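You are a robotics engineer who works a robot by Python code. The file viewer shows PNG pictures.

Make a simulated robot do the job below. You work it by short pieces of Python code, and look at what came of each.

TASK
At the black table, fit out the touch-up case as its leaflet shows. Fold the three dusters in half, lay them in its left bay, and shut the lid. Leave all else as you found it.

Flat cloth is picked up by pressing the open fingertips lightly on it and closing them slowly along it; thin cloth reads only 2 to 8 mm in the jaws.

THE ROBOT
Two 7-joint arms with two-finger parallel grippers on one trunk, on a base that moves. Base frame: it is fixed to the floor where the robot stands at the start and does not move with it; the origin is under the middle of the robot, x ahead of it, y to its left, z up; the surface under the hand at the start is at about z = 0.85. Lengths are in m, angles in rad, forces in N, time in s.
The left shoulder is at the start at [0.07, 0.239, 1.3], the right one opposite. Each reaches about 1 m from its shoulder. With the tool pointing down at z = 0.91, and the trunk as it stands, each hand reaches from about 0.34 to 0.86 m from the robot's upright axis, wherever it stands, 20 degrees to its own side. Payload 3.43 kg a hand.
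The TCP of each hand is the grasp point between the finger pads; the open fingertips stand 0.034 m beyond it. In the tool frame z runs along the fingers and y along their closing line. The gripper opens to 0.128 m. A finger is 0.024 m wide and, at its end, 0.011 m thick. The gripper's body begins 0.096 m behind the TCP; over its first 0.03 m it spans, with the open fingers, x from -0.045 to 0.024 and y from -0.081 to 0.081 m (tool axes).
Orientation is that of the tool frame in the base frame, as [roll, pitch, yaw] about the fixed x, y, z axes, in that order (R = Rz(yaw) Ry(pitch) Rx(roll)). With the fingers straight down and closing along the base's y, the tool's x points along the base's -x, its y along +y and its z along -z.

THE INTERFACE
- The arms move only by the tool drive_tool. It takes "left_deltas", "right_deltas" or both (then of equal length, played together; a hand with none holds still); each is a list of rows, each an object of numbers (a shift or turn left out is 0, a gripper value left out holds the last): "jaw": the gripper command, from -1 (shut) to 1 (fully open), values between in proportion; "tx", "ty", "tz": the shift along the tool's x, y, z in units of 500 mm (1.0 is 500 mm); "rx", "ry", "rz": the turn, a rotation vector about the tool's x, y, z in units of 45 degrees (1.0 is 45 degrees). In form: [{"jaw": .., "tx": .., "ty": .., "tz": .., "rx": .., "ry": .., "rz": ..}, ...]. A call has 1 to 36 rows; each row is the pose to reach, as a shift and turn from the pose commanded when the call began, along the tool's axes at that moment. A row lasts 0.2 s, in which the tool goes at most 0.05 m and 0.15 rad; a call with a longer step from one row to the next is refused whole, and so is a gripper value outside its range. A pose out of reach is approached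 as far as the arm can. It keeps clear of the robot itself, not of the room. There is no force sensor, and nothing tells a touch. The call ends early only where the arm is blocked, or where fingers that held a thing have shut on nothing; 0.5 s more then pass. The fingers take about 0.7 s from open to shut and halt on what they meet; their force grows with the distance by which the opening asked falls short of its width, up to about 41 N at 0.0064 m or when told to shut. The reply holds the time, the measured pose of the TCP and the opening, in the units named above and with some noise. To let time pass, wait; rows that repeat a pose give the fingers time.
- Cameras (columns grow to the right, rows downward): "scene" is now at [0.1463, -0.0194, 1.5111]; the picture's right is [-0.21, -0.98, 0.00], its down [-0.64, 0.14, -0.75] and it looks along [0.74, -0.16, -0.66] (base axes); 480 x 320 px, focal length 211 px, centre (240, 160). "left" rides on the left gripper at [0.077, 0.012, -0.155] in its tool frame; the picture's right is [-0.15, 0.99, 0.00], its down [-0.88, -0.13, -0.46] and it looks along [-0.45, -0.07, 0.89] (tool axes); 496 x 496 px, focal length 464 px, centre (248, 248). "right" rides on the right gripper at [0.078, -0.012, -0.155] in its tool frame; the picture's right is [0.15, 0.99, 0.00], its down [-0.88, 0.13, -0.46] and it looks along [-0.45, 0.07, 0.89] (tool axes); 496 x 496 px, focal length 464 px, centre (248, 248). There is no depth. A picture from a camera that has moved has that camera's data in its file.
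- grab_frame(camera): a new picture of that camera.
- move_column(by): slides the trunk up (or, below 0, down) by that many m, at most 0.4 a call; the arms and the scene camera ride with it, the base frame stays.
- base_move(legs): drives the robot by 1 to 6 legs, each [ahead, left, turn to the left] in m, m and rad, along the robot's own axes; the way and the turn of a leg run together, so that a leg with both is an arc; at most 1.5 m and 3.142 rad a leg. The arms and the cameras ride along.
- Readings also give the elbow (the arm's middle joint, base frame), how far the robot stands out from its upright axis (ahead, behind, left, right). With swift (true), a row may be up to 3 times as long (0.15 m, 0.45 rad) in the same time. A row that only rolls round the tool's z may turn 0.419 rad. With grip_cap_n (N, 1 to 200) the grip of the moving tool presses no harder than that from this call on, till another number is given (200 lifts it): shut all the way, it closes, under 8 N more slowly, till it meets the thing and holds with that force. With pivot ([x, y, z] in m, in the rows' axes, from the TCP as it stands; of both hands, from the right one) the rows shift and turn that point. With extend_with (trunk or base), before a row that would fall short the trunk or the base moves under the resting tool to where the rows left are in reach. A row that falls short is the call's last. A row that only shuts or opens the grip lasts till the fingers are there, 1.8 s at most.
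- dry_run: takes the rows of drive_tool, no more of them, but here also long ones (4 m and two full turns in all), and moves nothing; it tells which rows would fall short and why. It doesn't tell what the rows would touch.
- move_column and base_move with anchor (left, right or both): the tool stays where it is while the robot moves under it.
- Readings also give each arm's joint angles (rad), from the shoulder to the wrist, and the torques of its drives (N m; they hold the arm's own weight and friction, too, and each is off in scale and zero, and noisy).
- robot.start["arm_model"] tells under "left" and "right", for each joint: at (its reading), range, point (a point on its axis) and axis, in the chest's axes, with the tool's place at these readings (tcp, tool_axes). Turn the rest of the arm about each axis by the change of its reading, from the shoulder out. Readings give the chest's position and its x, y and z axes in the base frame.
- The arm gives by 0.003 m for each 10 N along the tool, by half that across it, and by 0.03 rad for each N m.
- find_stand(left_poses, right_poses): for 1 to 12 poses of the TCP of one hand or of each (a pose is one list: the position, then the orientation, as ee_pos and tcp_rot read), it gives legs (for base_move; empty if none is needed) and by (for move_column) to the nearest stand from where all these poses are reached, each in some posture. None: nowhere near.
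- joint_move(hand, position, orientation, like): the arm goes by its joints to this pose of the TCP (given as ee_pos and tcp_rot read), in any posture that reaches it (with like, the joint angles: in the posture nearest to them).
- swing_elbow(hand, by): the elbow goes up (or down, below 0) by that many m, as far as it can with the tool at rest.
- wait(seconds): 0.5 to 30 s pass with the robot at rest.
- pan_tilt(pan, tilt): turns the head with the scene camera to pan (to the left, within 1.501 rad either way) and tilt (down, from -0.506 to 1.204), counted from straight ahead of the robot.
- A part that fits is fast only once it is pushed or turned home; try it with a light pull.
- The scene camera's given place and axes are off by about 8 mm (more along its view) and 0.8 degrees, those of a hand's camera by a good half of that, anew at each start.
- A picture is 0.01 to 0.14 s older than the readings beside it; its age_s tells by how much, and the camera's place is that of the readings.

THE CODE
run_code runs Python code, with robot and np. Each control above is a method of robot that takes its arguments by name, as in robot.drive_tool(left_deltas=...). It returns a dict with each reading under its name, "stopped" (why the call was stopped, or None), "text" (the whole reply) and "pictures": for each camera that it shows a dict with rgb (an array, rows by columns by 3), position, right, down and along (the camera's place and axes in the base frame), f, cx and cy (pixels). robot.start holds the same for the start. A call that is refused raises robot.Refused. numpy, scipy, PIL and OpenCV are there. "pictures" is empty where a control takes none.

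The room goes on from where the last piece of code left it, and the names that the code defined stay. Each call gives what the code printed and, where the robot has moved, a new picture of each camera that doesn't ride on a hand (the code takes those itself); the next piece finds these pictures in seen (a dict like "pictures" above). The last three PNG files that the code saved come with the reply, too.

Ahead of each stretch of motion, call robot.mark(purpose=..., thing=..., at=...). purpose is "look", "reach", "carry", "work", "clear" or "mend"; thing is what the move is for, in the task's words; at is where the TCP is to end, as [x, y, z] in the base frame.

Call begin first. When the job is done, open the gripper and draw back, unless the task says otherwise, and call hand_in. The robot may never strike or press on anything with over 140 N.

Request:
begin()

```text
The code runs in /workdir/runs/start0.
t: 0.0
left_ee_pos: [0.6362, 0.2482, 1.2187]
left_tcp_rot: [3.14, 0.0, -3.141]
left_grip_width: 0.1279
left_joint angles: [1.936, 0.698, -1.712, 1.604, 1.848, -1.656, 0.899]
left_joint torques: [28.03, -2.61, 12.81, -3.58, 0.06, 0.13, 0.08]
left_elbow: [0.398, 0.49, 1.419]
right_ee_pos: [0.4688, -0.2291, 1.3077]
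right_tcp_rot: [3.142, -0.002, -3.142]
right_grip_width: 0.1279
right_joint angles: [-0.801, 2.335, 1.29, 2.035, -0.981, 1.606, -1.977]
right_joint torques: [12.57, 8.41, 4.84, -6.35, -0.03, -0.03, 0.14]
right_elbow: [0.306, -0.527, 1.515]
trunk travel left (down, up): [-0.78, 0.16]
robot x, y, heading: [-0.0015, -0.0036, 0.001]
stands out: [0.69, 0.3, 0.57, 0.6]
chest position: [0.0052, -0.0001, 1.2992]
chest axes: [[1.0, -0.0001, -0.004], [0.0001, 1.0, 0.0001], [0.004, -0.0001, 1.0]]
head pan, tilt: [-0.209, 0.714]
at 0 s; pictures: scene
```

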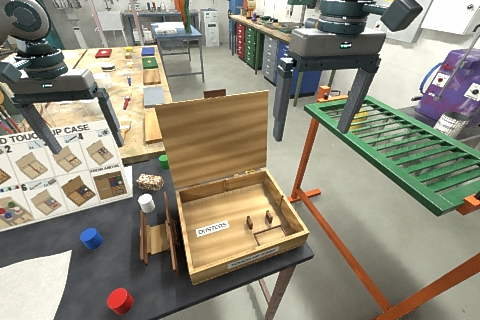

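```python
from PIL import Image
import json
print(robot.start.keys())
print(robot.start['arm_model'])
def save(p,name,scale=1,crop=None):
    im=Image.fromarray(np.asarray(p['rgb']).astype(np.uint8))
    if crop: im=im.crop(crop)
    if scale!=1: im=im.resize((int(im.width*scale),int(im.height*scale)),Image.LANCZOS)
    im.save(name)
P={}
for c in ['scene','left','right']:
    r=robot.grab_frame(camera=c)
    P[c]=r['pictures'][c]
    print({k:v for k,v in P[c].items() if k!='rgb'})
save(P['scene'],'s.png',3);save(P['left'],'l.png',2);save(P['right'],'r.png',2)
```

```text
dict_keys(['stopped', 'text', 't', 'left_ee_pos', 'left_tcp_rot', 'left_grip_width', 'left_joint angles', 'left_joint torques', 'left_elbow', 'right_ee_pos', 'right_tcp_rot', 'right_grip_width', 'right_joint angles', 'right_joint torques', 'right_elbow', 'trunk travel left (down, up)', 'robot x, y, heading', 'stands out', 'chest position', 'chest axes', 'head pan, tilt', 'pictures', 'arm_model'])
{'left': {'at': [1.93487, 0.69883, -1.71164, 1.60466, 1.84761, -1.65579, 0.89832], 'range': [[-1.15192, 2.96706], [-0.40143, 2.56563], [-2.56563, 2.56563], [0.03491, 2.51327], [-2.86234, 2.86234], [-2.00713, 2.00713], [-3.00197, 3.00197]], 'point': [[0.0648, 0.1634, 0.0006], [0.0648, 0.2395, 0.0006], [0.1566, 0.3222, 0.036], [0.3919, 0.4904, 0.1218], [0.4827, 0.4266, 0.1405], [0.6247, 0.2482, 0.1608], [0.6251, 0.2483, 0.1058]], 'axis': [[0.0, -1.0, 0.0001], [-0.3598, 0.0001, 0.933], [-0.7143, -0.6433, -0.2754], [0.272, 0.1074, -0.9563], [-0.6203, 0.7793, -0.0889], [-0.7821, -0.6232, -0.0066], [-0.0076, -0.001, 1.0]], 'slides': [False, False, False, False, False, False, False], 'tcp': [0.6265, 0.2485, -0.0752], 'tool_axes': [[-1.0, -0.0003, -0.0076], [-0.0003, 1.0, 0.001], [0.0076, 0.001, -1.0]]}, 'right': {'at':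 [-0.80093, 2.3356, 1.28962, 2.03593, -0.98088, 1.60623, -1.97676], 'range': [[-1.15192, 2.96706], [-0.40143, 2.56563], [-2.56563, 2.56563], [0.03491, 2.51327], [-2.86234, 2.86234], [-2.00713, 2.00713], [-3.00197, 3.00197]], 'point': [[0.0648, -0.1632, 0.0006], [0.0648, -0.2393, 0.0006], [0.1285, -0.3321, 0.0628], [0.2995, -0.5267, 0.2173], [0.3665, -0.4391, 0.2397], [0.4568, -0.229, 0.2486], [0.4571, -0.229, 0.1936]], 'axis': [[0.0, -1.0, 0.0001], [-0.6989, 0.0001, 0.7152], [0.4952, -0.7215, 0.4839], [-0.5282, 0.1922, 0.8271], [0.3944, 0.9181, 0.0385], [-0.9187, 0.3949, -0.0058], [0.0065, 0.0004, -1.0]], 'slides': [False, False, False, False, False, False, False], 'tcp': [0.4583, -0.2289, 0.0126], 'tool_axes': [[-1.0, -0.0001, -0.0065], [-0.0001, 1.0, 0.0004], [0.0065, 0.0004, -1.0]]}}
{'position': array([ 0.1463, -0.0194,  1.5111]), 'right': array([-2.088e-01, -9.780e-01,  8.000e-04]), 'down': array([-0.6435,  0.1368, -0.7531]), 'along': array([ 0.7364, -0.1578, -0.6579]), 'f': 211.1, 'cx': 240.0, 'cy': 160.0, 'age_s': 0.094}
{'position': array([0.5594, 0.2594, 1.3745]), 'right': array([ 1.471e-01,  9.892e-01, -2.000e-04]), 'down': array([ 0.8801, -0.1308,  0.4563]), 'along': array([ 0.4514, -0.0674, -0.8898]), 'f': 464.4, 'cx': 248.0, 'cy': 248.0, 'age_s': 0.121}
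{'position': array([ 0.3914, -0.2406,  1.4635]), 'right': array([-1.453e-01,  9.894e-01, -7.000e-04]), 'down': array([0.8809, 0.1297, 0.4552]), 'along': array([ 0.4505,  0.0655, -0.8903]), 'f': 464.4, 'cx': 248.0, 'cy': 248.0, 'age_s': 0.12}
at 0 s; pictures: s.png, l.png, r.png
```

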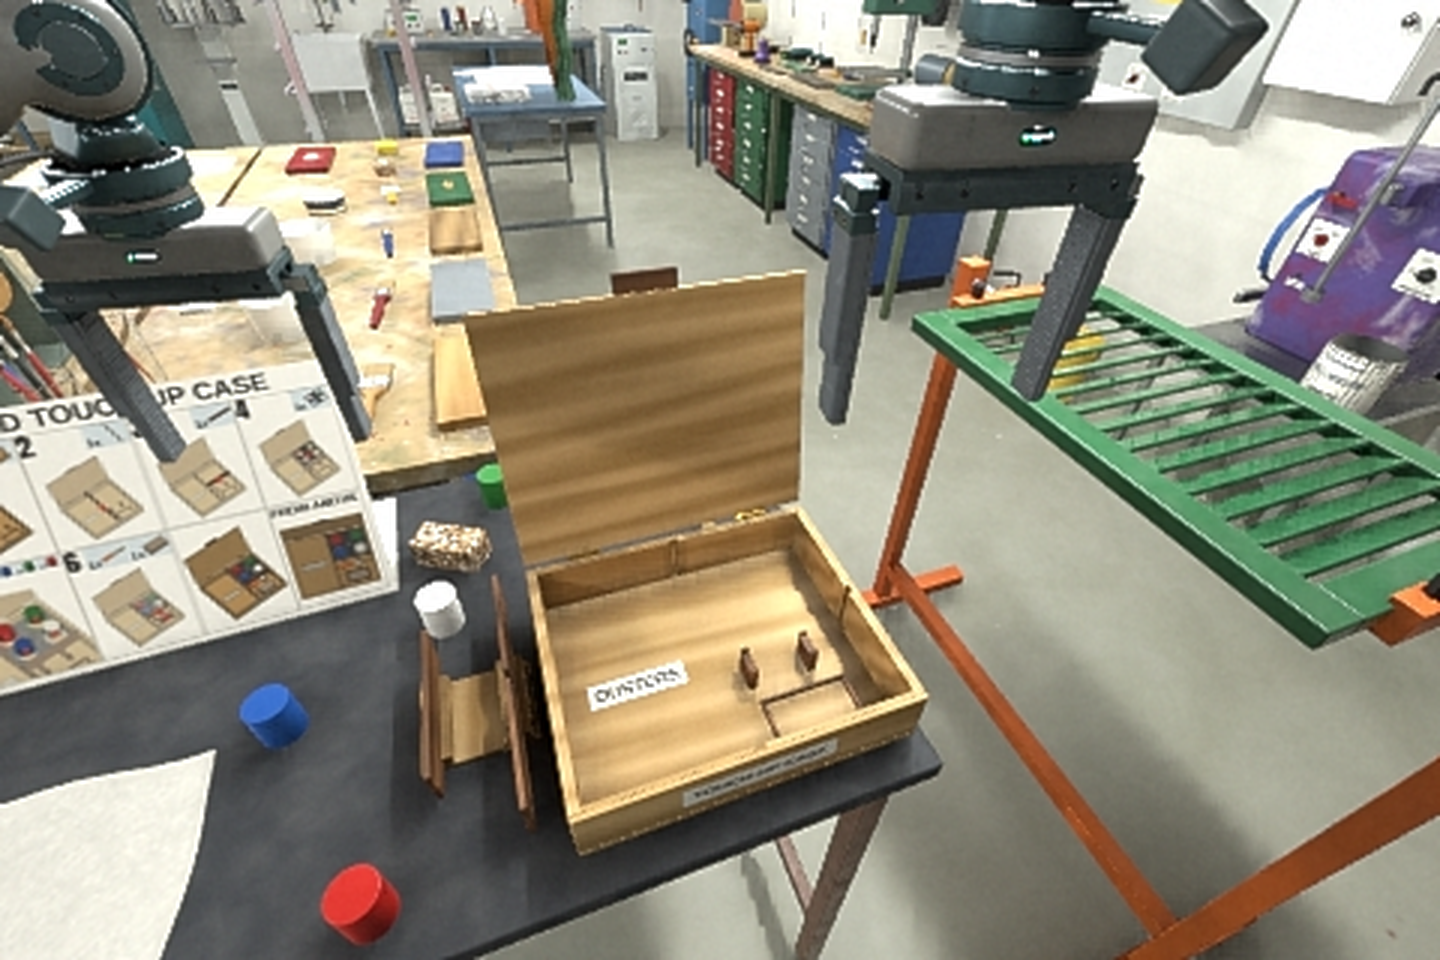

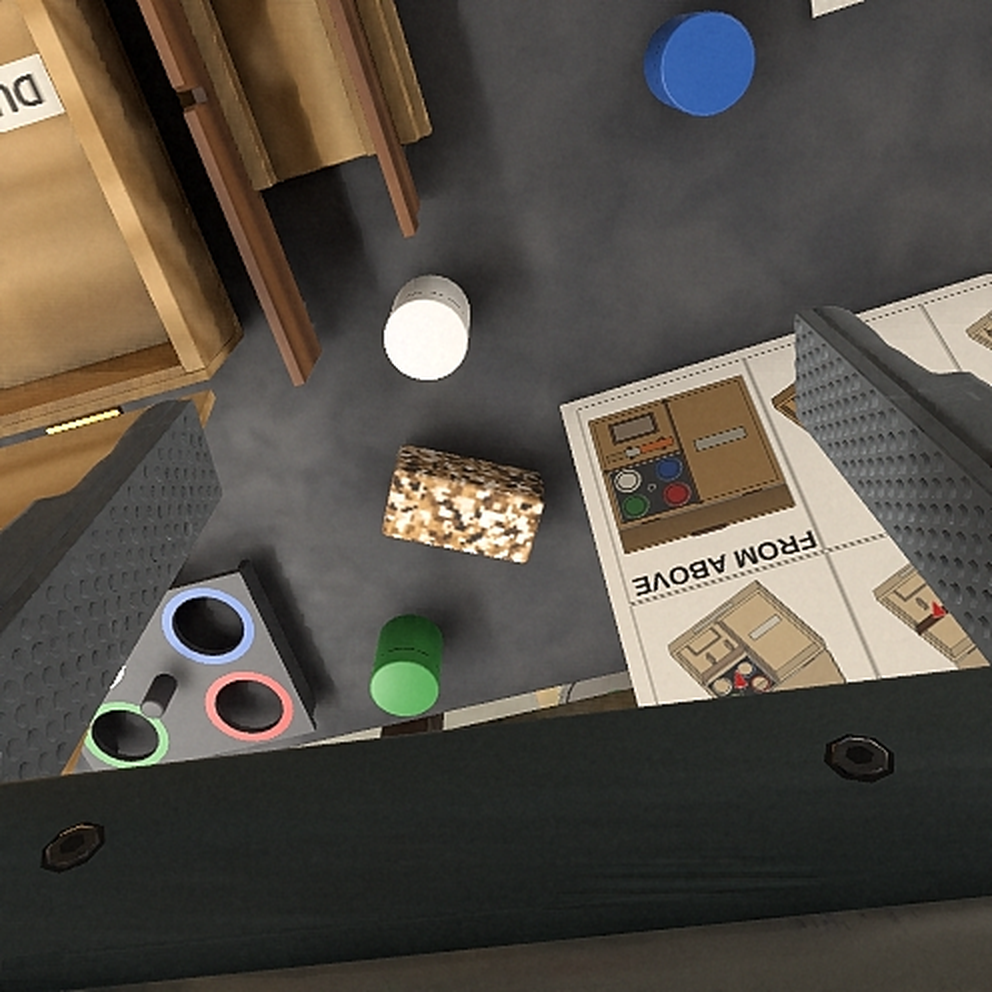

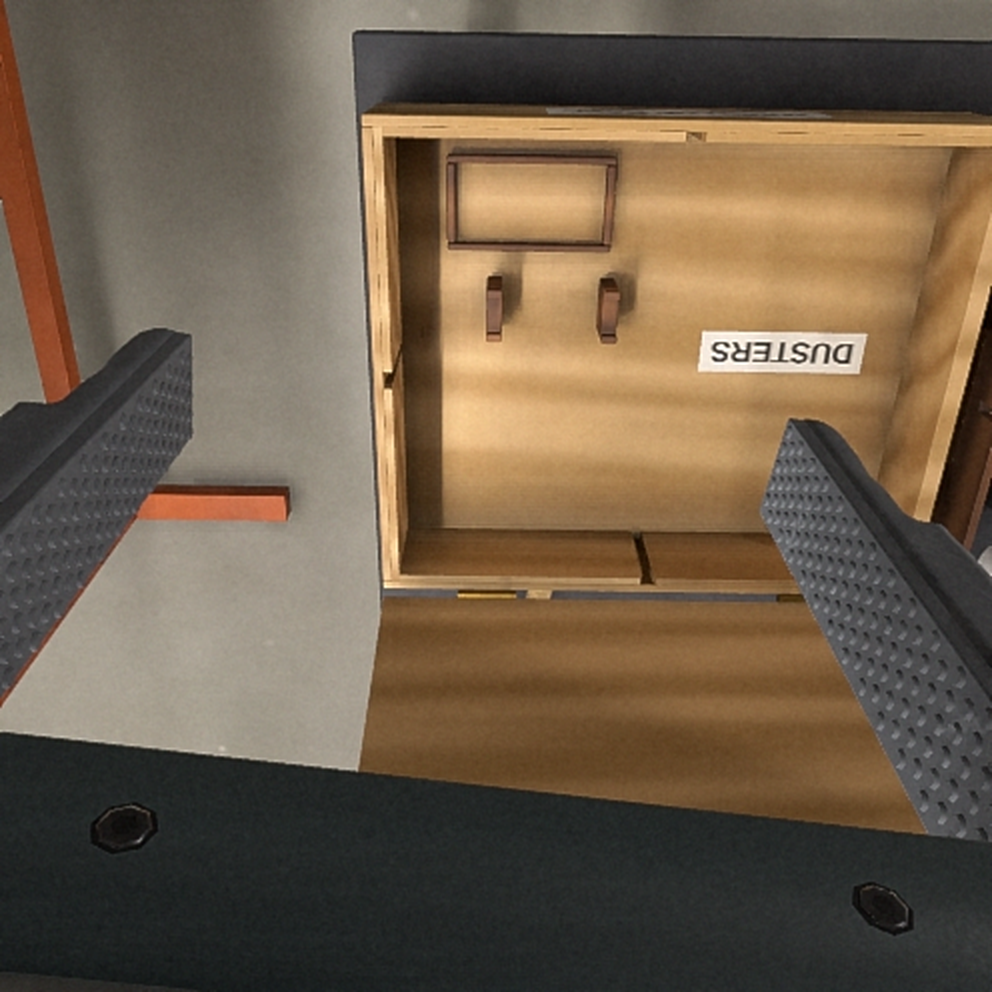

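```python
P0=dict(P)
robot.mark(purpose="look",thing="leaflet and dusters",at=[0.6362, 0.2482, 1.2187])
r=robot.pan_tilt(pan=0.72,tilt=0.72)
print(r['text'])
p=robot.grab_frame(camera='scene')['pictures']['scene']; S1=p
print({k:v for k,v in p.items() if k!='rgb'})
save(p,'s.png',3)
```

```text
t: 1.6
left_ee_pos: [0.6361, 0.2483, 1.2187]
left_tcp_rot: [3.14, -0.002, -3.141]
left_grip_width: 0.1279
left_joint angles: [1.934, 0.698, -1.712, 1.604, 1.848, -1.656, 0.899]
left_joint torques: [27.48, -2.96, 13.06, -2.46, 0.06, 0.18, 0.0]
left_elbow: [0.398, 0.49, 1.419]
right_ee_pos: [0.4692, -0.229, 1.3078]
right_tcp_rot: [3.142, -0.002, -3.142]
right_grip_width: 0.1279
right_joint angles: [-0.801, 2.337, 1.29, 2.033, -0.981, 1.607, -1.977]
right_joint torques: [12.48, 8.03, 4.92, -6.23, 0.04, -0.06, 0.08]
right_elbow: [0.306, -0.527, 1.515]
trunk travel left (down, up): [-0.78, 0.16]
robot x, y, heading: [-0.0015, -0.0036, 0.001]
stands out: [0.69, 0.3, 0.57, 0.6]
chest position: [0.0052, -0.0001, 1.2992]
chest axes: [[1.0, -0.0001, -0.004], [0.0001, 1.0, 0.0], [0.004, 0.0, 1.0]]
head pan, tilt: [0.719, 0.723]
{'position': array([0.1252, 0.0606, 1.5105]), 'right': array([ 0.6593, -0.7519, -0.0026]), 'down': array([-0.4998, -0.4356, -0.7486]), 'along': array([ 0.5618,  0.4949, -0.663 ]), 'f': 211.1, 'cx': 240.0, 'cy': 160.0, 'age_s': 0.086}
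at 2 s; pictures: scene, s.png
```

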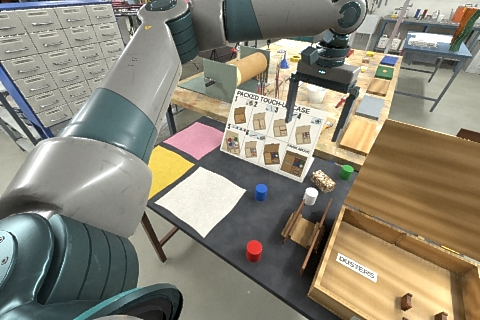

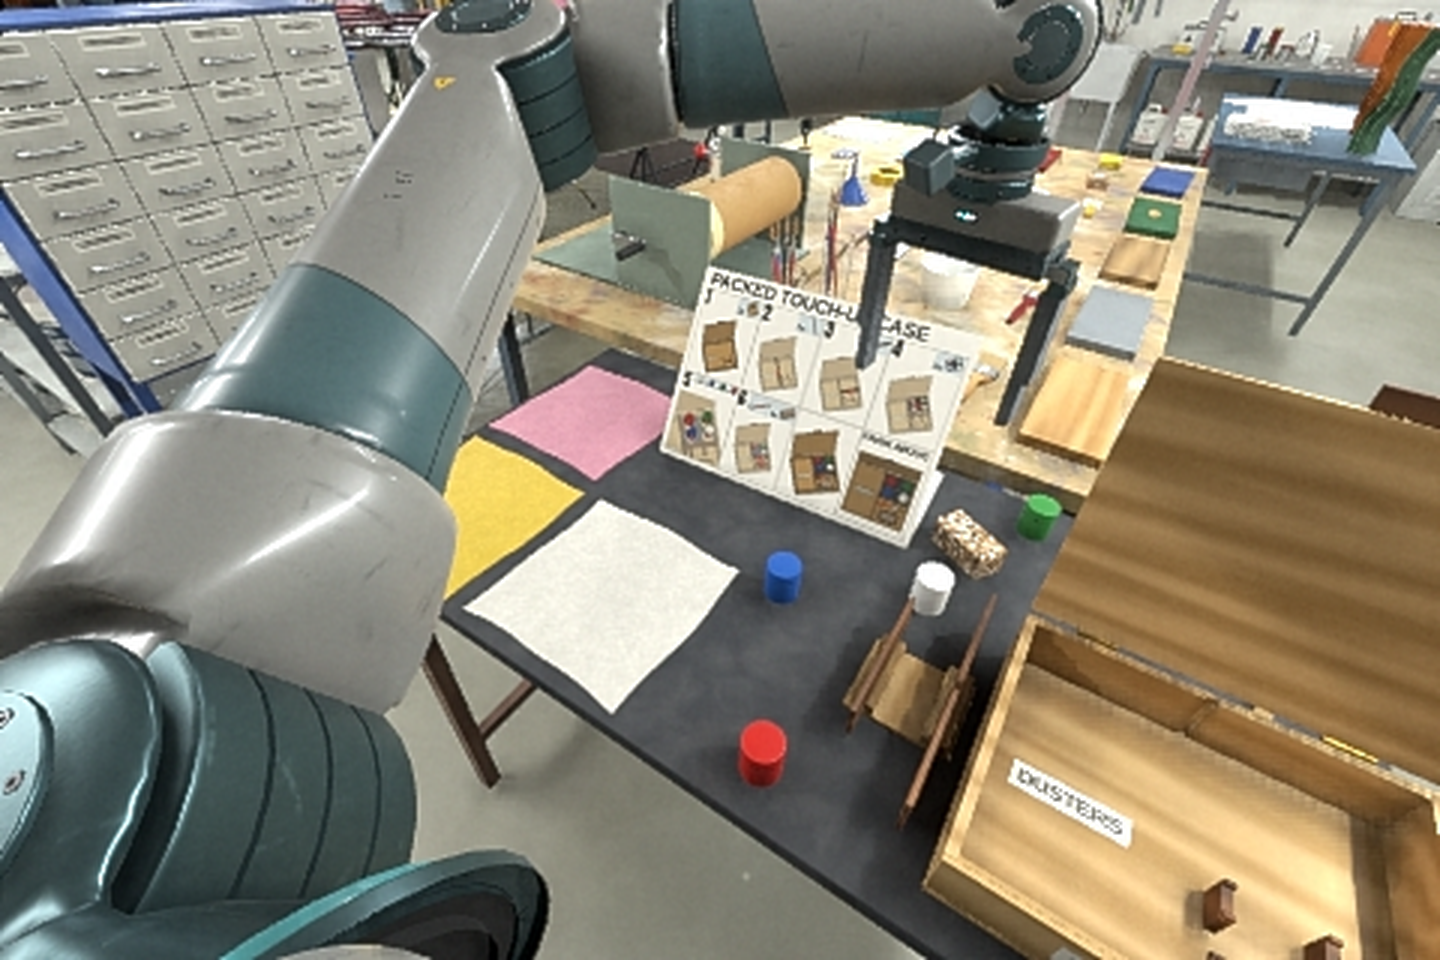

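```python
from scipy.spatial.transform import Rotation as Rot, Slerp
import cv2
np.set_printoptions(precision=4,suppress=True,linewidth=150)
def ray(p,u,v):
    d=np.array(p['along'])+np.array(p['right'])*(u-p['cx'])/p['f']+np.array(p['down'])*(v-p['cy'])/p['f']
    return np.array(p['position']),d/np.linalg.norm(d)
def onz(p,u,v,z=0.85):
    o,d=ray(p,u,v); return o+d*(z-o[2])/d[2]
def proj(p,X):
    X=np.asarray(X,float)-np.array(p['position'])
    a=X@np.array(p['along'])
    return np.stack([p['cx']+p['f']*(X@np.array(p['right']))/a,p['cy']+p['f']*(X@np.array(p['down']))/a],-1)
def tri(*obs):
    A=np.zeros((3,3));b=np.zeros(3);rs=[]
    for p,u,v in obs:
        o,d=ray(p,u,v);M=np.eye(3)-np.outer(d,d);A+=M;b+=M@o;rs.append((o,M))
    X=np.linalg.solve(A,b)
    return X,[round(float(np.linalg.norm(M@(X-o))),4) for o,M in rs]
S0=P0['scene'];L0=P0['left'];R0=P0['right']
print('leaflet BR',tri((S1,907/3,546/3),(L0,560/2,406/2),(S0,398/3,591/3)))
print('leaflet BL',onz(S1,660/3,450/3))
print('blue top',tri((S1,784/3,563/3),(L0,705/2,63/2),(S0,271/3,705/3)))
print('white top',tri((S1,934/3,575/3),(L0,426/2,339/2),(S0,436/3,597/3)))
print('green top',tri((S1,1043/3,505/3),(L0,404/2,688/2),(S0,492/3,475/3)))
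print('red top',tri((S1,762/3,739/3),(S0,356/3,891/3)), onz(S0,356/3,891/3,0.895))
print('table corner',tri((S0,940/3,762/3),(R0,354/2,33/2)))
print('case FR top',tri((S0,927/3,696/3),(R0,363/2,115/2)))
print('case BR top',tri((S0,800/3,506/3),(R0,384/2,588/2)))
for n,q in dict(w1=(603,500),w2=(738,570),w3=(612,712),w4=(464,608),y1=(476,436),y2=(583,493),p1=(594,367),p2=(491,427),p3=(595,478),t1=(612,349),t2=(442,615),t3=(935,958)).items():
    print(n,onz(S1,q[0]/3,q[1]/3))
def ortho(p,x0,x1,y0,y1,z=0.85,res=0.001):
    xs=np.arange(x1,x0,-res);ys=np.arange(y1,y0,-res)
    X,Y=np.meshgrid(xs,ys,indexing='ij')
    uv=proj(p,np.stack([X,Y,np.full_like(X,z)],-1)).astype(np.float32)
    return cv2.remap(np.asarray(p['rgb']).astype(np.uint8),uv[...,0]-0.5,uv[...,1]-0.5,cv2.INTER_CUBIC)
Image.fromarray(ortho(S1,0.2,1.1,-0.4,1.3)).save('o.png')
```

```text
leaflet BR (array([0.7645, 0.2731, 0.8447]), [0.0087, 0.0099, 0.014])
leaflet BL [0.6759 0.6784 0.85  ]
blue top (array([0.5872, 0.3605, 0.8901]), [0.0048, 0.0077, 0.0109])
white top (array([0.6974, 0.206 , 0.8937]), [0.0078, 0.0089, 0.0112])
green top (array([0.9171, 0.151 , 0.8971]), [0.0113, 0.0121, 0.0116])
red top (array([0.3452, 0.2061, 0.9847]), [0.0023, 0.0023]) [0.382  0.2454 0.895 ]
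table corner (array([ 0.4116, -0.3277,  0.8115]), [0.0009, 0.0009])
case FR top (array([ 0.4491, -0.3094,  0.8947]), [0.0006, 0.0006])
case BR top (array([ 0.7707, -0.2697,  0.8839]), [0.0017, 0.0017])
w1 [0.5335 0.6575 0.85  ]
w2 [0.5626 0.4139 0.85  ]
w3 [0.3129 0.3874 0.85  ]
w4 [0.283  0.6379 0.85  ]
y1 [0.4961 0.9429 0.85  ]
y2 [0.5237 0.6927 0.85  ]
p1 [0.7743 0.9625 0.85  ]
p2 [0.5276 0.9457 0.85  ]
p3 [0.5587 0.7057 0.85  ]
t1 [0.8443 0.9885 0.85  ]
t2 [0.2586 0.6493 0.85  ]
t3 [0.3447 0.0127 0.85  ]
at 2 s; pictures: o.png
```

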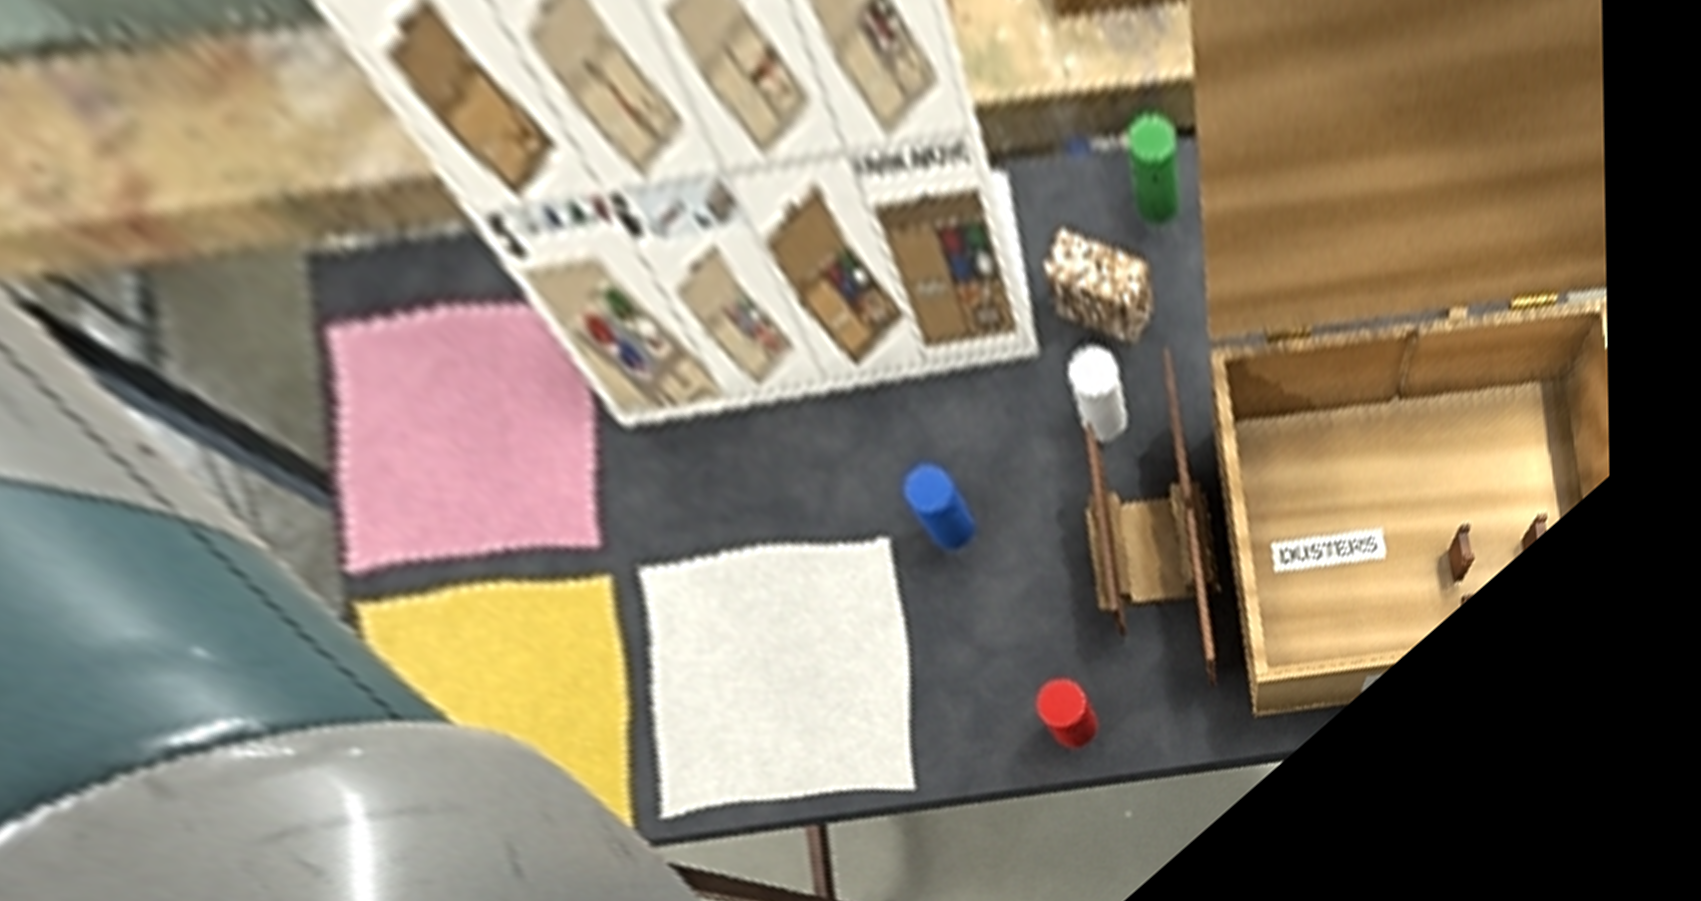

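```python
print('TR',tri((S1,982/3,342/3),(S0,330/3,362/3)))
BR=np.array([0.7600,0.275,0.85]);BL=onz(S1,660/3,450/3)
# right edge in L0 defines a plane; intersect with S1 ray
o,d1=ray(L0,560/2,406/2);_,d2=ray(L0,638/2,705/2);n=np.cross(d1,d2)
o2,d=ray(S1,982/3,342/3);TR=o2+d*((o-o2)@n)/(d@n);print(TR)
print(onz(L0,280,203),onz(S1,907/3,546/3),onz(S0,398/3,591/3))

D0=np.diag([-1.,1,-1])
def Rz(a): return Rot.from_euler('z',a,degrees=True).as_matrix()
def Ry(a): return Rot.from_euler('y',a,degrees=True).as_matrix()
def Rx(a): return Rot.from_euler('x',a,degrees=True).as_matrix()
def Rt(yaw=0,pitch=0,roll=0):
    # pitch>0: fingers point forward (away from robot); roll>0: fingers point to the left
    return Rz(yaw)@Ry(-pitch)@Rx(roll)@D0
def eul(R): return Rot.from_matrix(R).as_euler('xyz')
def meas(r,h): return np.array(r[h+'_ee_pos'],float),Rot.from_euler('xyz',r[h+'_tcp_rot']).as_matrix()
last=r
cmd={h:meas(robot.start,h) for h in ['left','right']}
jaw={'left':1.0,'right':1.0}
def J(w): return float(np.clip(2*w/0.128-1,-1,1))
def rows_from(h,poses):
    p0,R0_=cmd[h];out=[]
    for p,R,j in poses:
        t=R0_.T@(p-p0)/0.5; rv=Rot.from_matrix(R0_.T@R).as_rotvec()/(np.pi/4)
        out.append(dict(tx=float(t[0]),ty=float(t[1]),tz=float(t[2]),rx=float(rv[0]),ry=float(rv[1]),rz=float(rv[2]),jaw=float(j)))
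    return out
def path(h,wps,start=None):
    # wps: list of dict(p,R,j,v(m/row),w(rad/row),n)
    p,R=cmd[h] if start is None else start[:2]; j=jaw[h] if start is None else start[2];out=[]
    for w in wps:
        p1=np.array(w.get('p',p),float);R1=w.get('R',R);j1=w.get('j',j)
        rv=Rot.from_matrix(R.T@R1).as_rotvec()
        n=max(1,w.get('n',1),int(np.ceil(np.linalg.norm(p1-p)/w.get('v',0.045))),int(np.ceil(np.linalg.norm(rv)/w.get('w',0.14))))
        for i in range(1,n+1):
            s=i/n
            jj=j+(j1-j)*s if w.get('ramp') else j1
            out.append((p+(p1-p)*s,R@Rot.from_rotvec(rv*s).as_matrix(),jj))
        p,R,j=p1,R1,j1
    return out
def dry(h,wps):
    ps=path(h,wps) if isinstance(wps[0],dict) else wps
    if len(ps)>36:
        idx=np.unique(np.linspace(0,len(ps)-1,36).round().astype(int));ps=[ps[i] for i in idx]
    r=robot.dry_run(**{h+'_deltas':rows_from(h,ps)});print(r['text']);return r
def camof(h,p,R):
    if h=='left': c=np.array([0.077,0.012,-0.155]);rt=[-0.147,0.989,0];dn=[-0.880,-0.131,-0.456];al=[-0.451,-0.067,0.890]
    else: c=np.array([0.078,-0.012,-0.155]);rt=[0.146,0.989,0];dn=[-0.881,0.130,-0.455];al=[-0.450,0.066,0.890]
    return dict(position=p+R@c,right=R@rt,down=R@dn,along=R@al,f=464.4,cx=248,cy=248)
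TL=BL+TR-BR
for pit,pos in [(25,[0.52,0.44,1.17]),(35,[0.54,0.44,1.14]),(40,[0.55,0.44,1.14]),(45,[0.55,0.44,1.14])]:
    c=camof('left',np.array(pos),Rt(12,pit));print(pit,c['position'],proj(c,[BL,BR,TR,TL]).round().tolist())
```

```text
TR (array([0.7889, 0.2556, 1.1656]), [0.0066, 0.0066])
[0.909  0.2922 1.0944]
[0.7707 0.2669 0.85  ] [0.7524 0.2632 0.85  ] [0.7568 0.2846 0.85  ]
25 [0.3852 0.4236 1.2779] [[433.0, 107.0], [74.0, 159.0], [82.0, 412.0], [465.0, 370.0]]
35 [0.3888 0.4201 1.2228] [[451.0, 46.0], [48.0, 108.0], [78.0, 377.0], [468.0, 332.0]]
40 [0.3924 0.4188 1.2092] [[459.0, 3.0], [33.0, 71.0], [76.0, 348.0], [466.0, 301.0]]
45 [0.387  0.4176 1.1952] [[464.0, -34.0], [20.0, 40.0], [75.0, 322.0], [460.0, 274.0]]
at 2 s; pictures: none, as the robot has not moved
```

```python
def show(r,hs=('left','right')):
    print('t',r.get('t'),'stopped:',r.get('stopped'))
    for h in hs:
        p,R=meas(r,h);e=Rot.from_matrix(cmd[h][1].T@R).as_rotvec()
        print(h,'pos',p,'err',(p-cmd[h][0]).round(4),'roterr',e.round(3),'grip',r[h+'_grip_width'],'elbow',r[h+'_elbow'],'\n   q',r[h+'_joint angles'],'tq',r[h+'_joint torques'])
def run(left=None,right=None,quiet=False,**kw):
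    global last
    ps={}
    for h,w in (('left',left),('right',right)):
        if w is not None: ps[h]=path(h,w) if isinstance(w[0],dict) else list(w)
    n=max(len(v) for v in ps.values())
    for h in ps: ps[h]=ps[h]+[ps[h][-1]]*(n-len(ps[h]))
    for i in range(0,n,36):
        args={h+'_deltas':rows_from(h,v[i:i+36]) for h,v in ps.items()}
        r=robot.drive_tool(**args,**kw);last=r
        for h,v in ps.items():
            e=v[i:i+36][-1];cmd[h]=(e[0].copy(),e[1].copy());jaw[h]=e[2]
        if r.get('stopped'):
            print(r['text'])
            for h in ps: cmd[h]=meas(r,h)
            return r
    if not quiet: show(r,list(ps))
    return r
def grab(c): return robot.grab_frame(camera=c)['pictures'][c]
def savr(p,name,scale=2,crop=None):
    im=Image.fromarray(np.asarray(p['rgb']).astype(np.uint8))
    if crop: im=im.crop(crop)
    im.resize((int(im.width*scale),int(im.height*scale)),Image.LANCZOS).rotate(180).save(name)
cmd['left']=(np.array([0.6362,0.2482,1.2187]),Rt()); cmd['right']=(np.array([0.469,-0.229,1.3078]),Rt())
w=[dict(p=[0.53,0.44,1.15],R=Rt(12,40))]
dry('left',w)
```

```text
every row is in reach
at 2 s; pictures: scene
```

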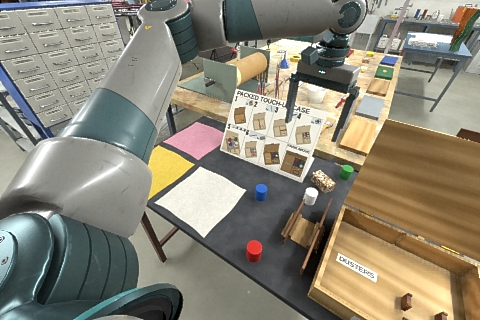

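```python
robot.mark(purpose="look",thing="leaflet",at=[0.53,0.44,1.15])
run(left=w)
L1=grab('left');savr(L1,'l.png',3)
```

```text
t 4.2 stopped: None
left pos [0.5277 0.4407 1.1512] err [-0.0023  0.0007  0.0012] roterr [-0.002 -0.002 -0.   ] grip 0.1279 elbow [0.151, 0.661, 1.317] 
   q [1.876, 1.45, -1.778, 2.396, 1.012, -1.337, 1.22] tq [12.3, -4.28, 12.01, -1.79, -0.7, 0.34, -0.18]
at 4 s; pictures: scene, l.png
```

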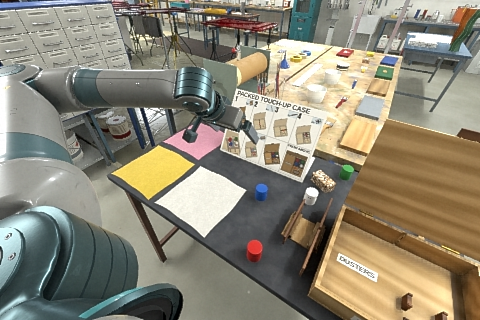

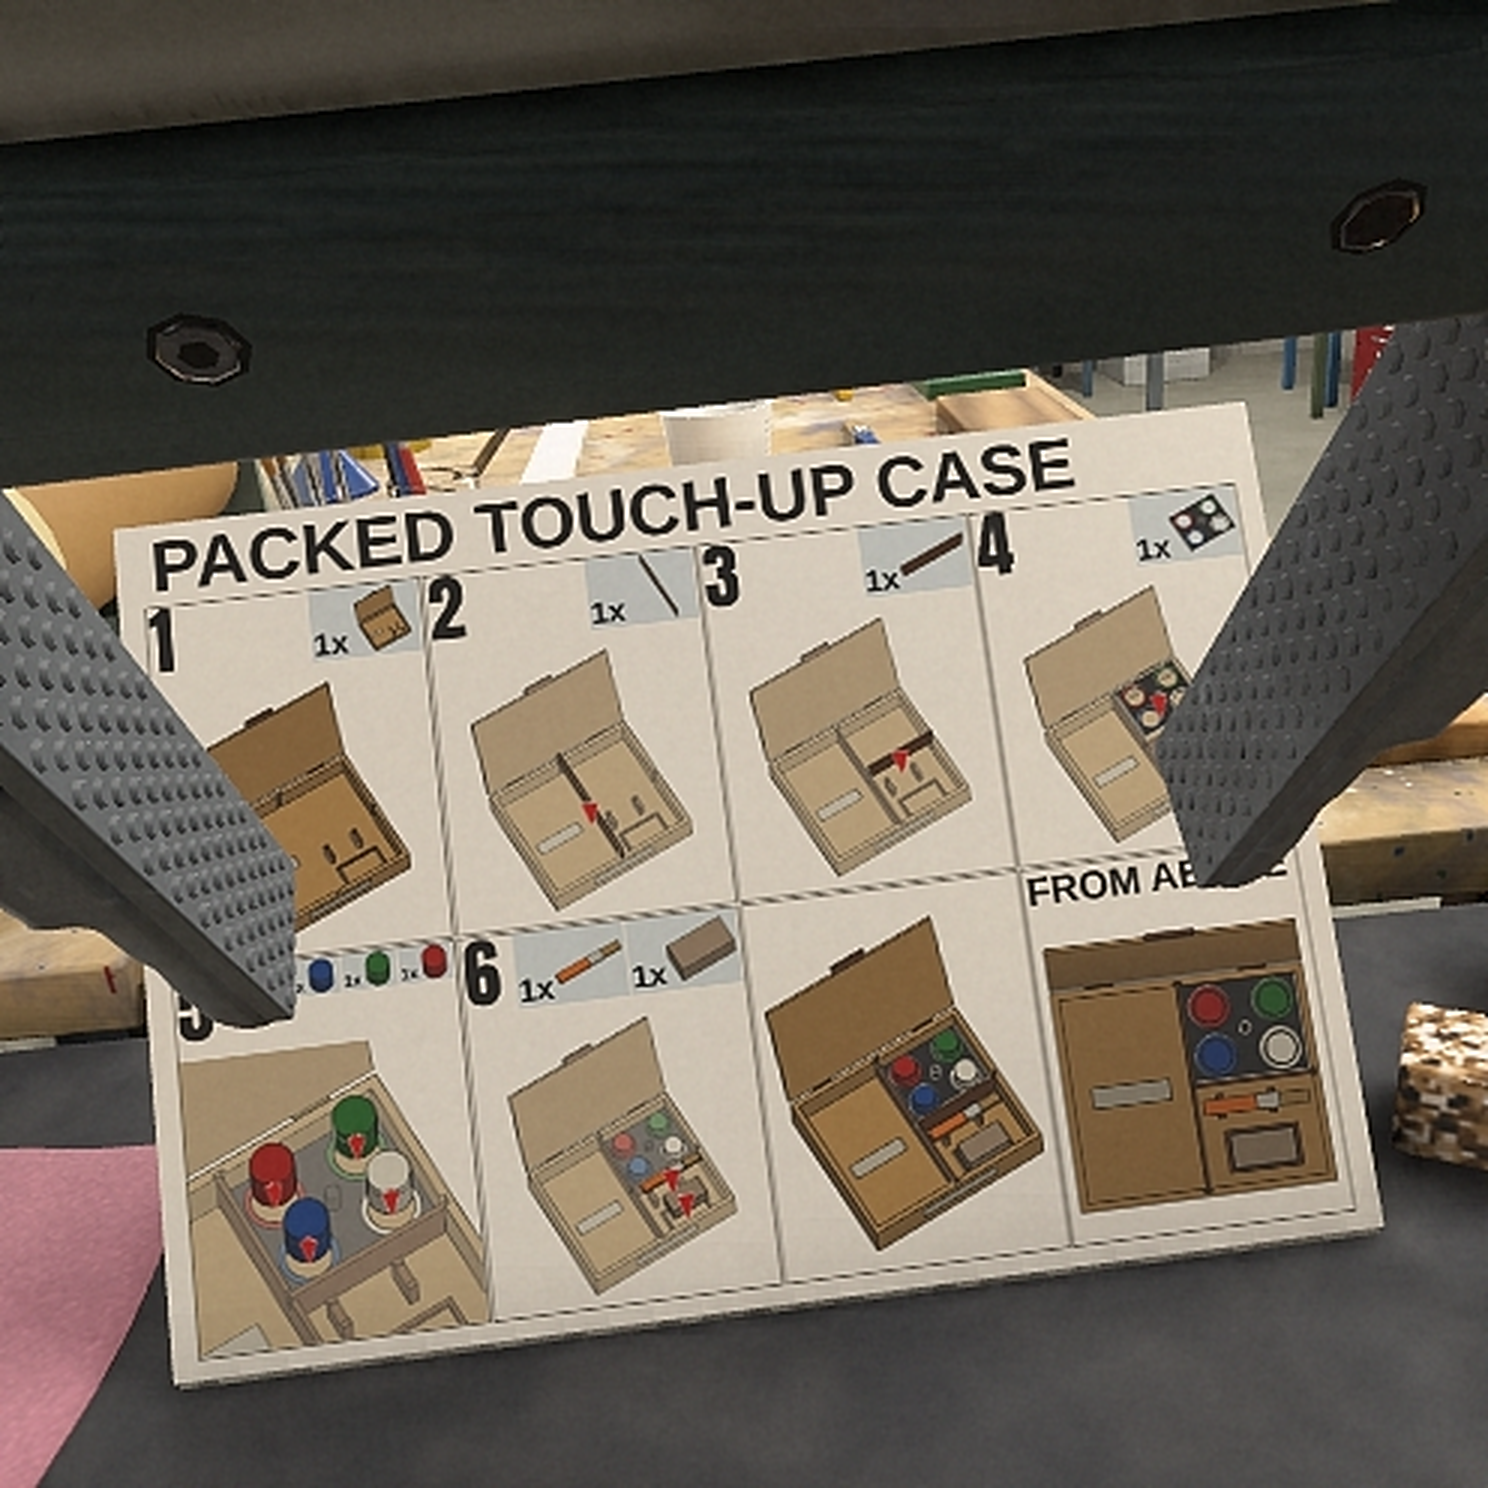

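```python
def avg(c,n=6):
    ps=[grab(c) for _ in range(n)];p=dict(ps[-1]);p['rgb']=np.mean([np.asarray(q['rgb'],float) for q in ps],0)
    for k in ['position','right','down','along']: p[k]=np.mean([q[k] for q in ps],0)
    return p
L1=avg('left');S2=avg('scene')
savr(L1,'a.png',6,(496-470,496-440,496-240,496-290))
savr(L1,'b.png',6,(496-420,496-310,496-140,496-160))
save(S2,'c.png',6,(200,90,460,300))
```

```text
at 4 s; pictures: a.png, b.png, c.png
```

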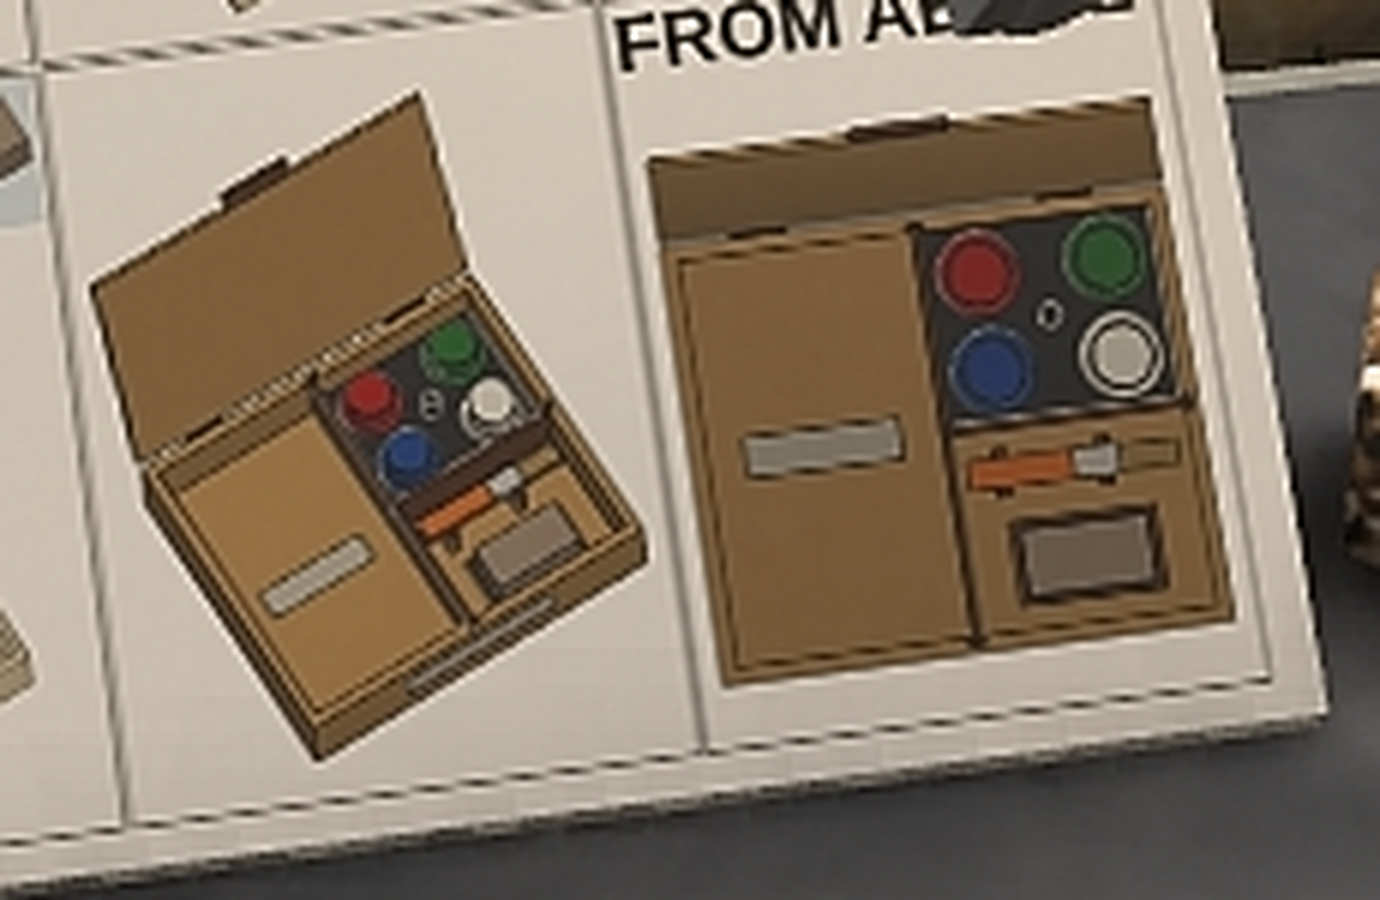

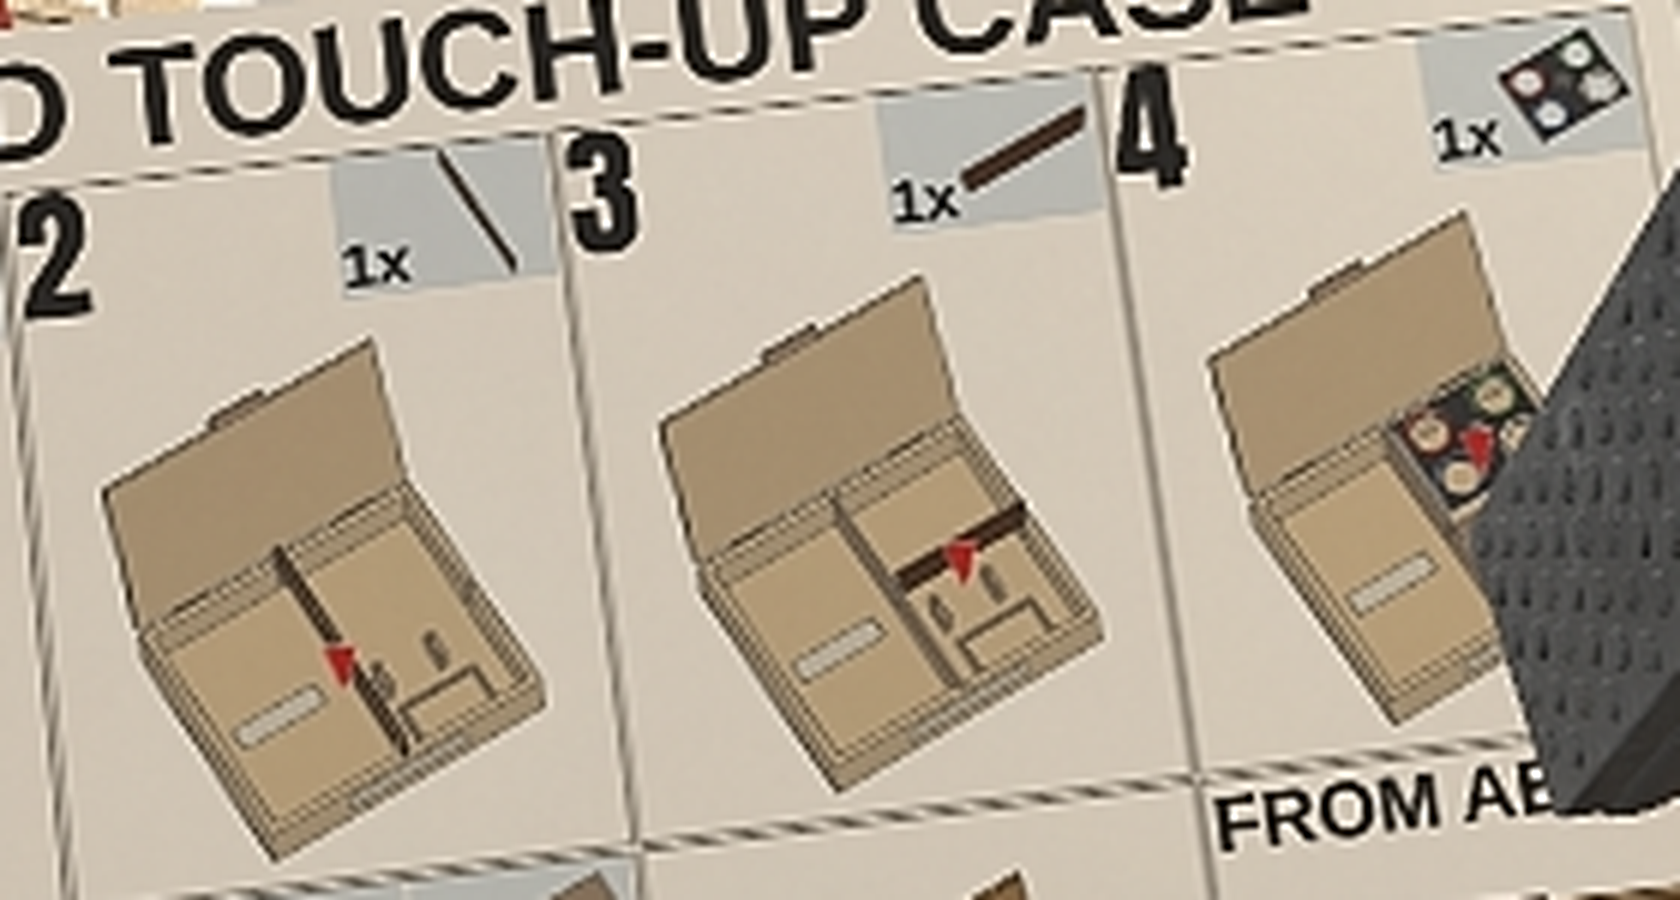

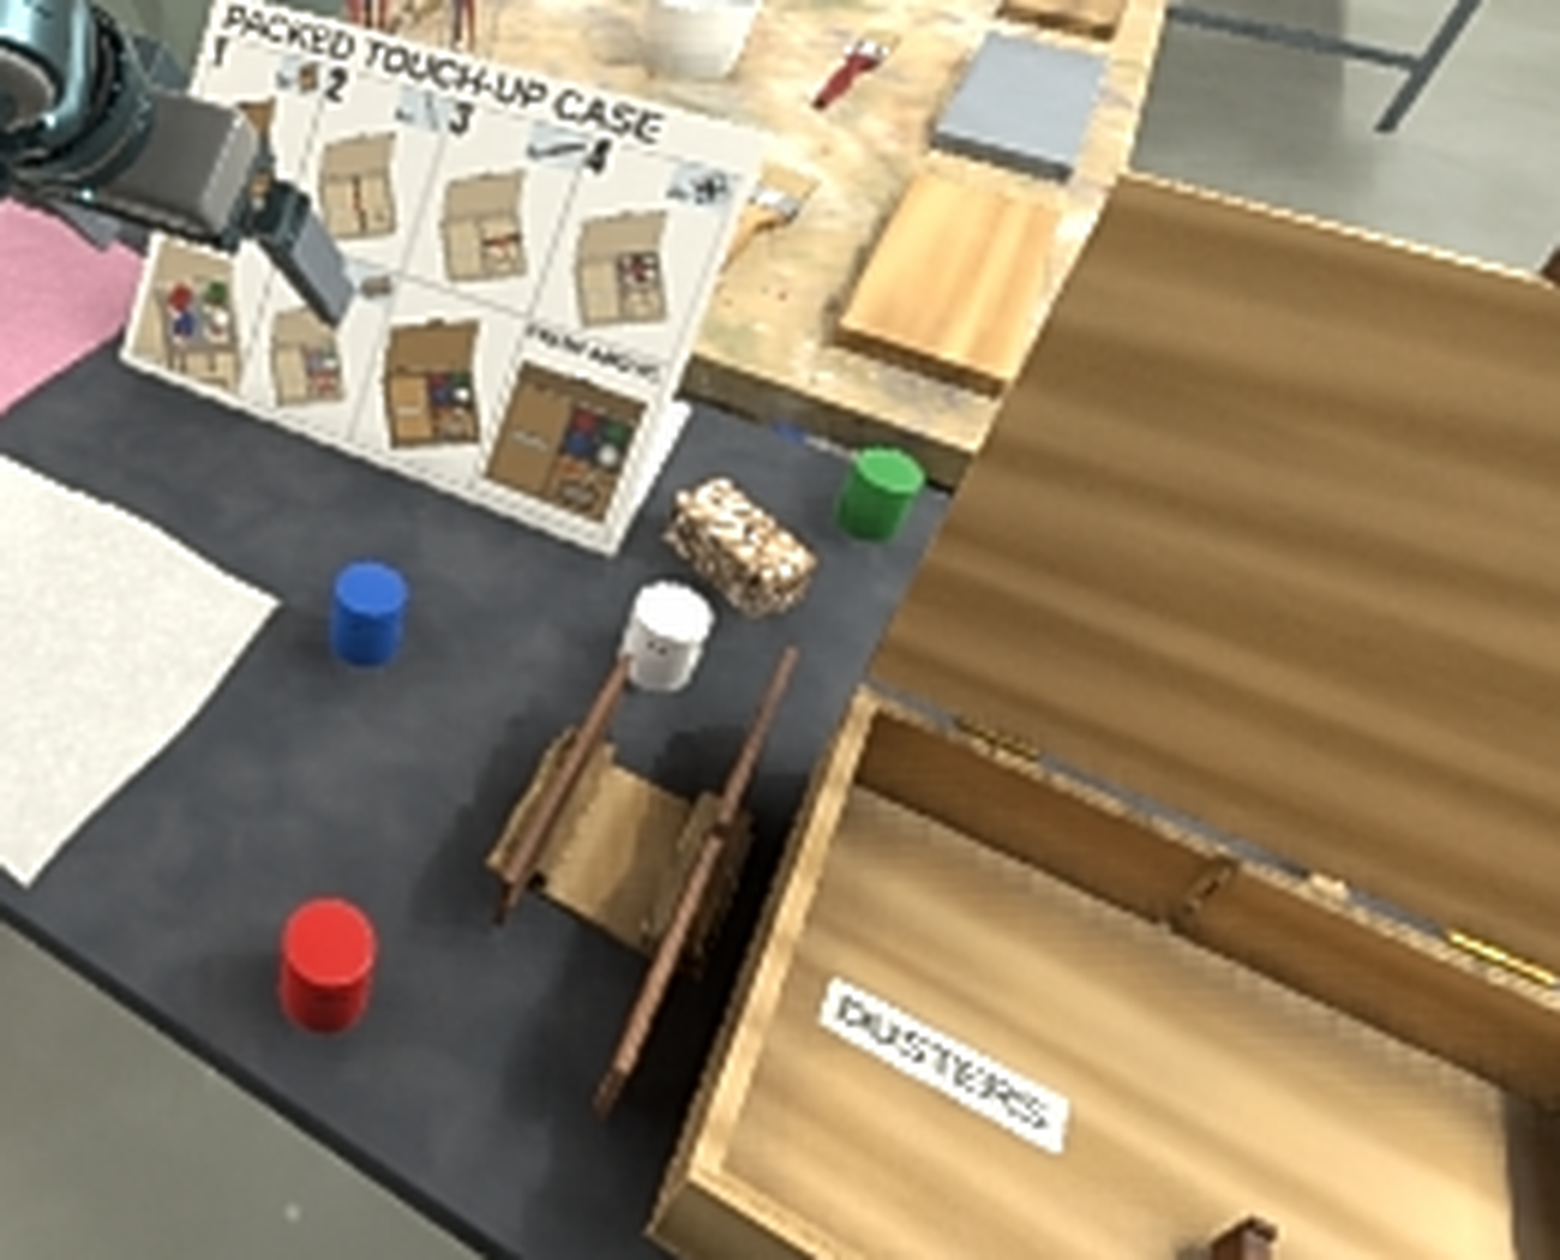

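```python
R1=avg('right',8)
save(R1,'a.png',5,(160,0,496,320))
save(L0,'b.png',6,(0,0,260,230))
save(S0,'c.png',10,(125,175,225,295))
print(R1['position'],R1['along'])
```

```text
[ 0.3915 -0.2398  1.4638] [ 0.4495  0.065  -0.8909]
at 4 s; pictures: a.png, b.png, c.png
```

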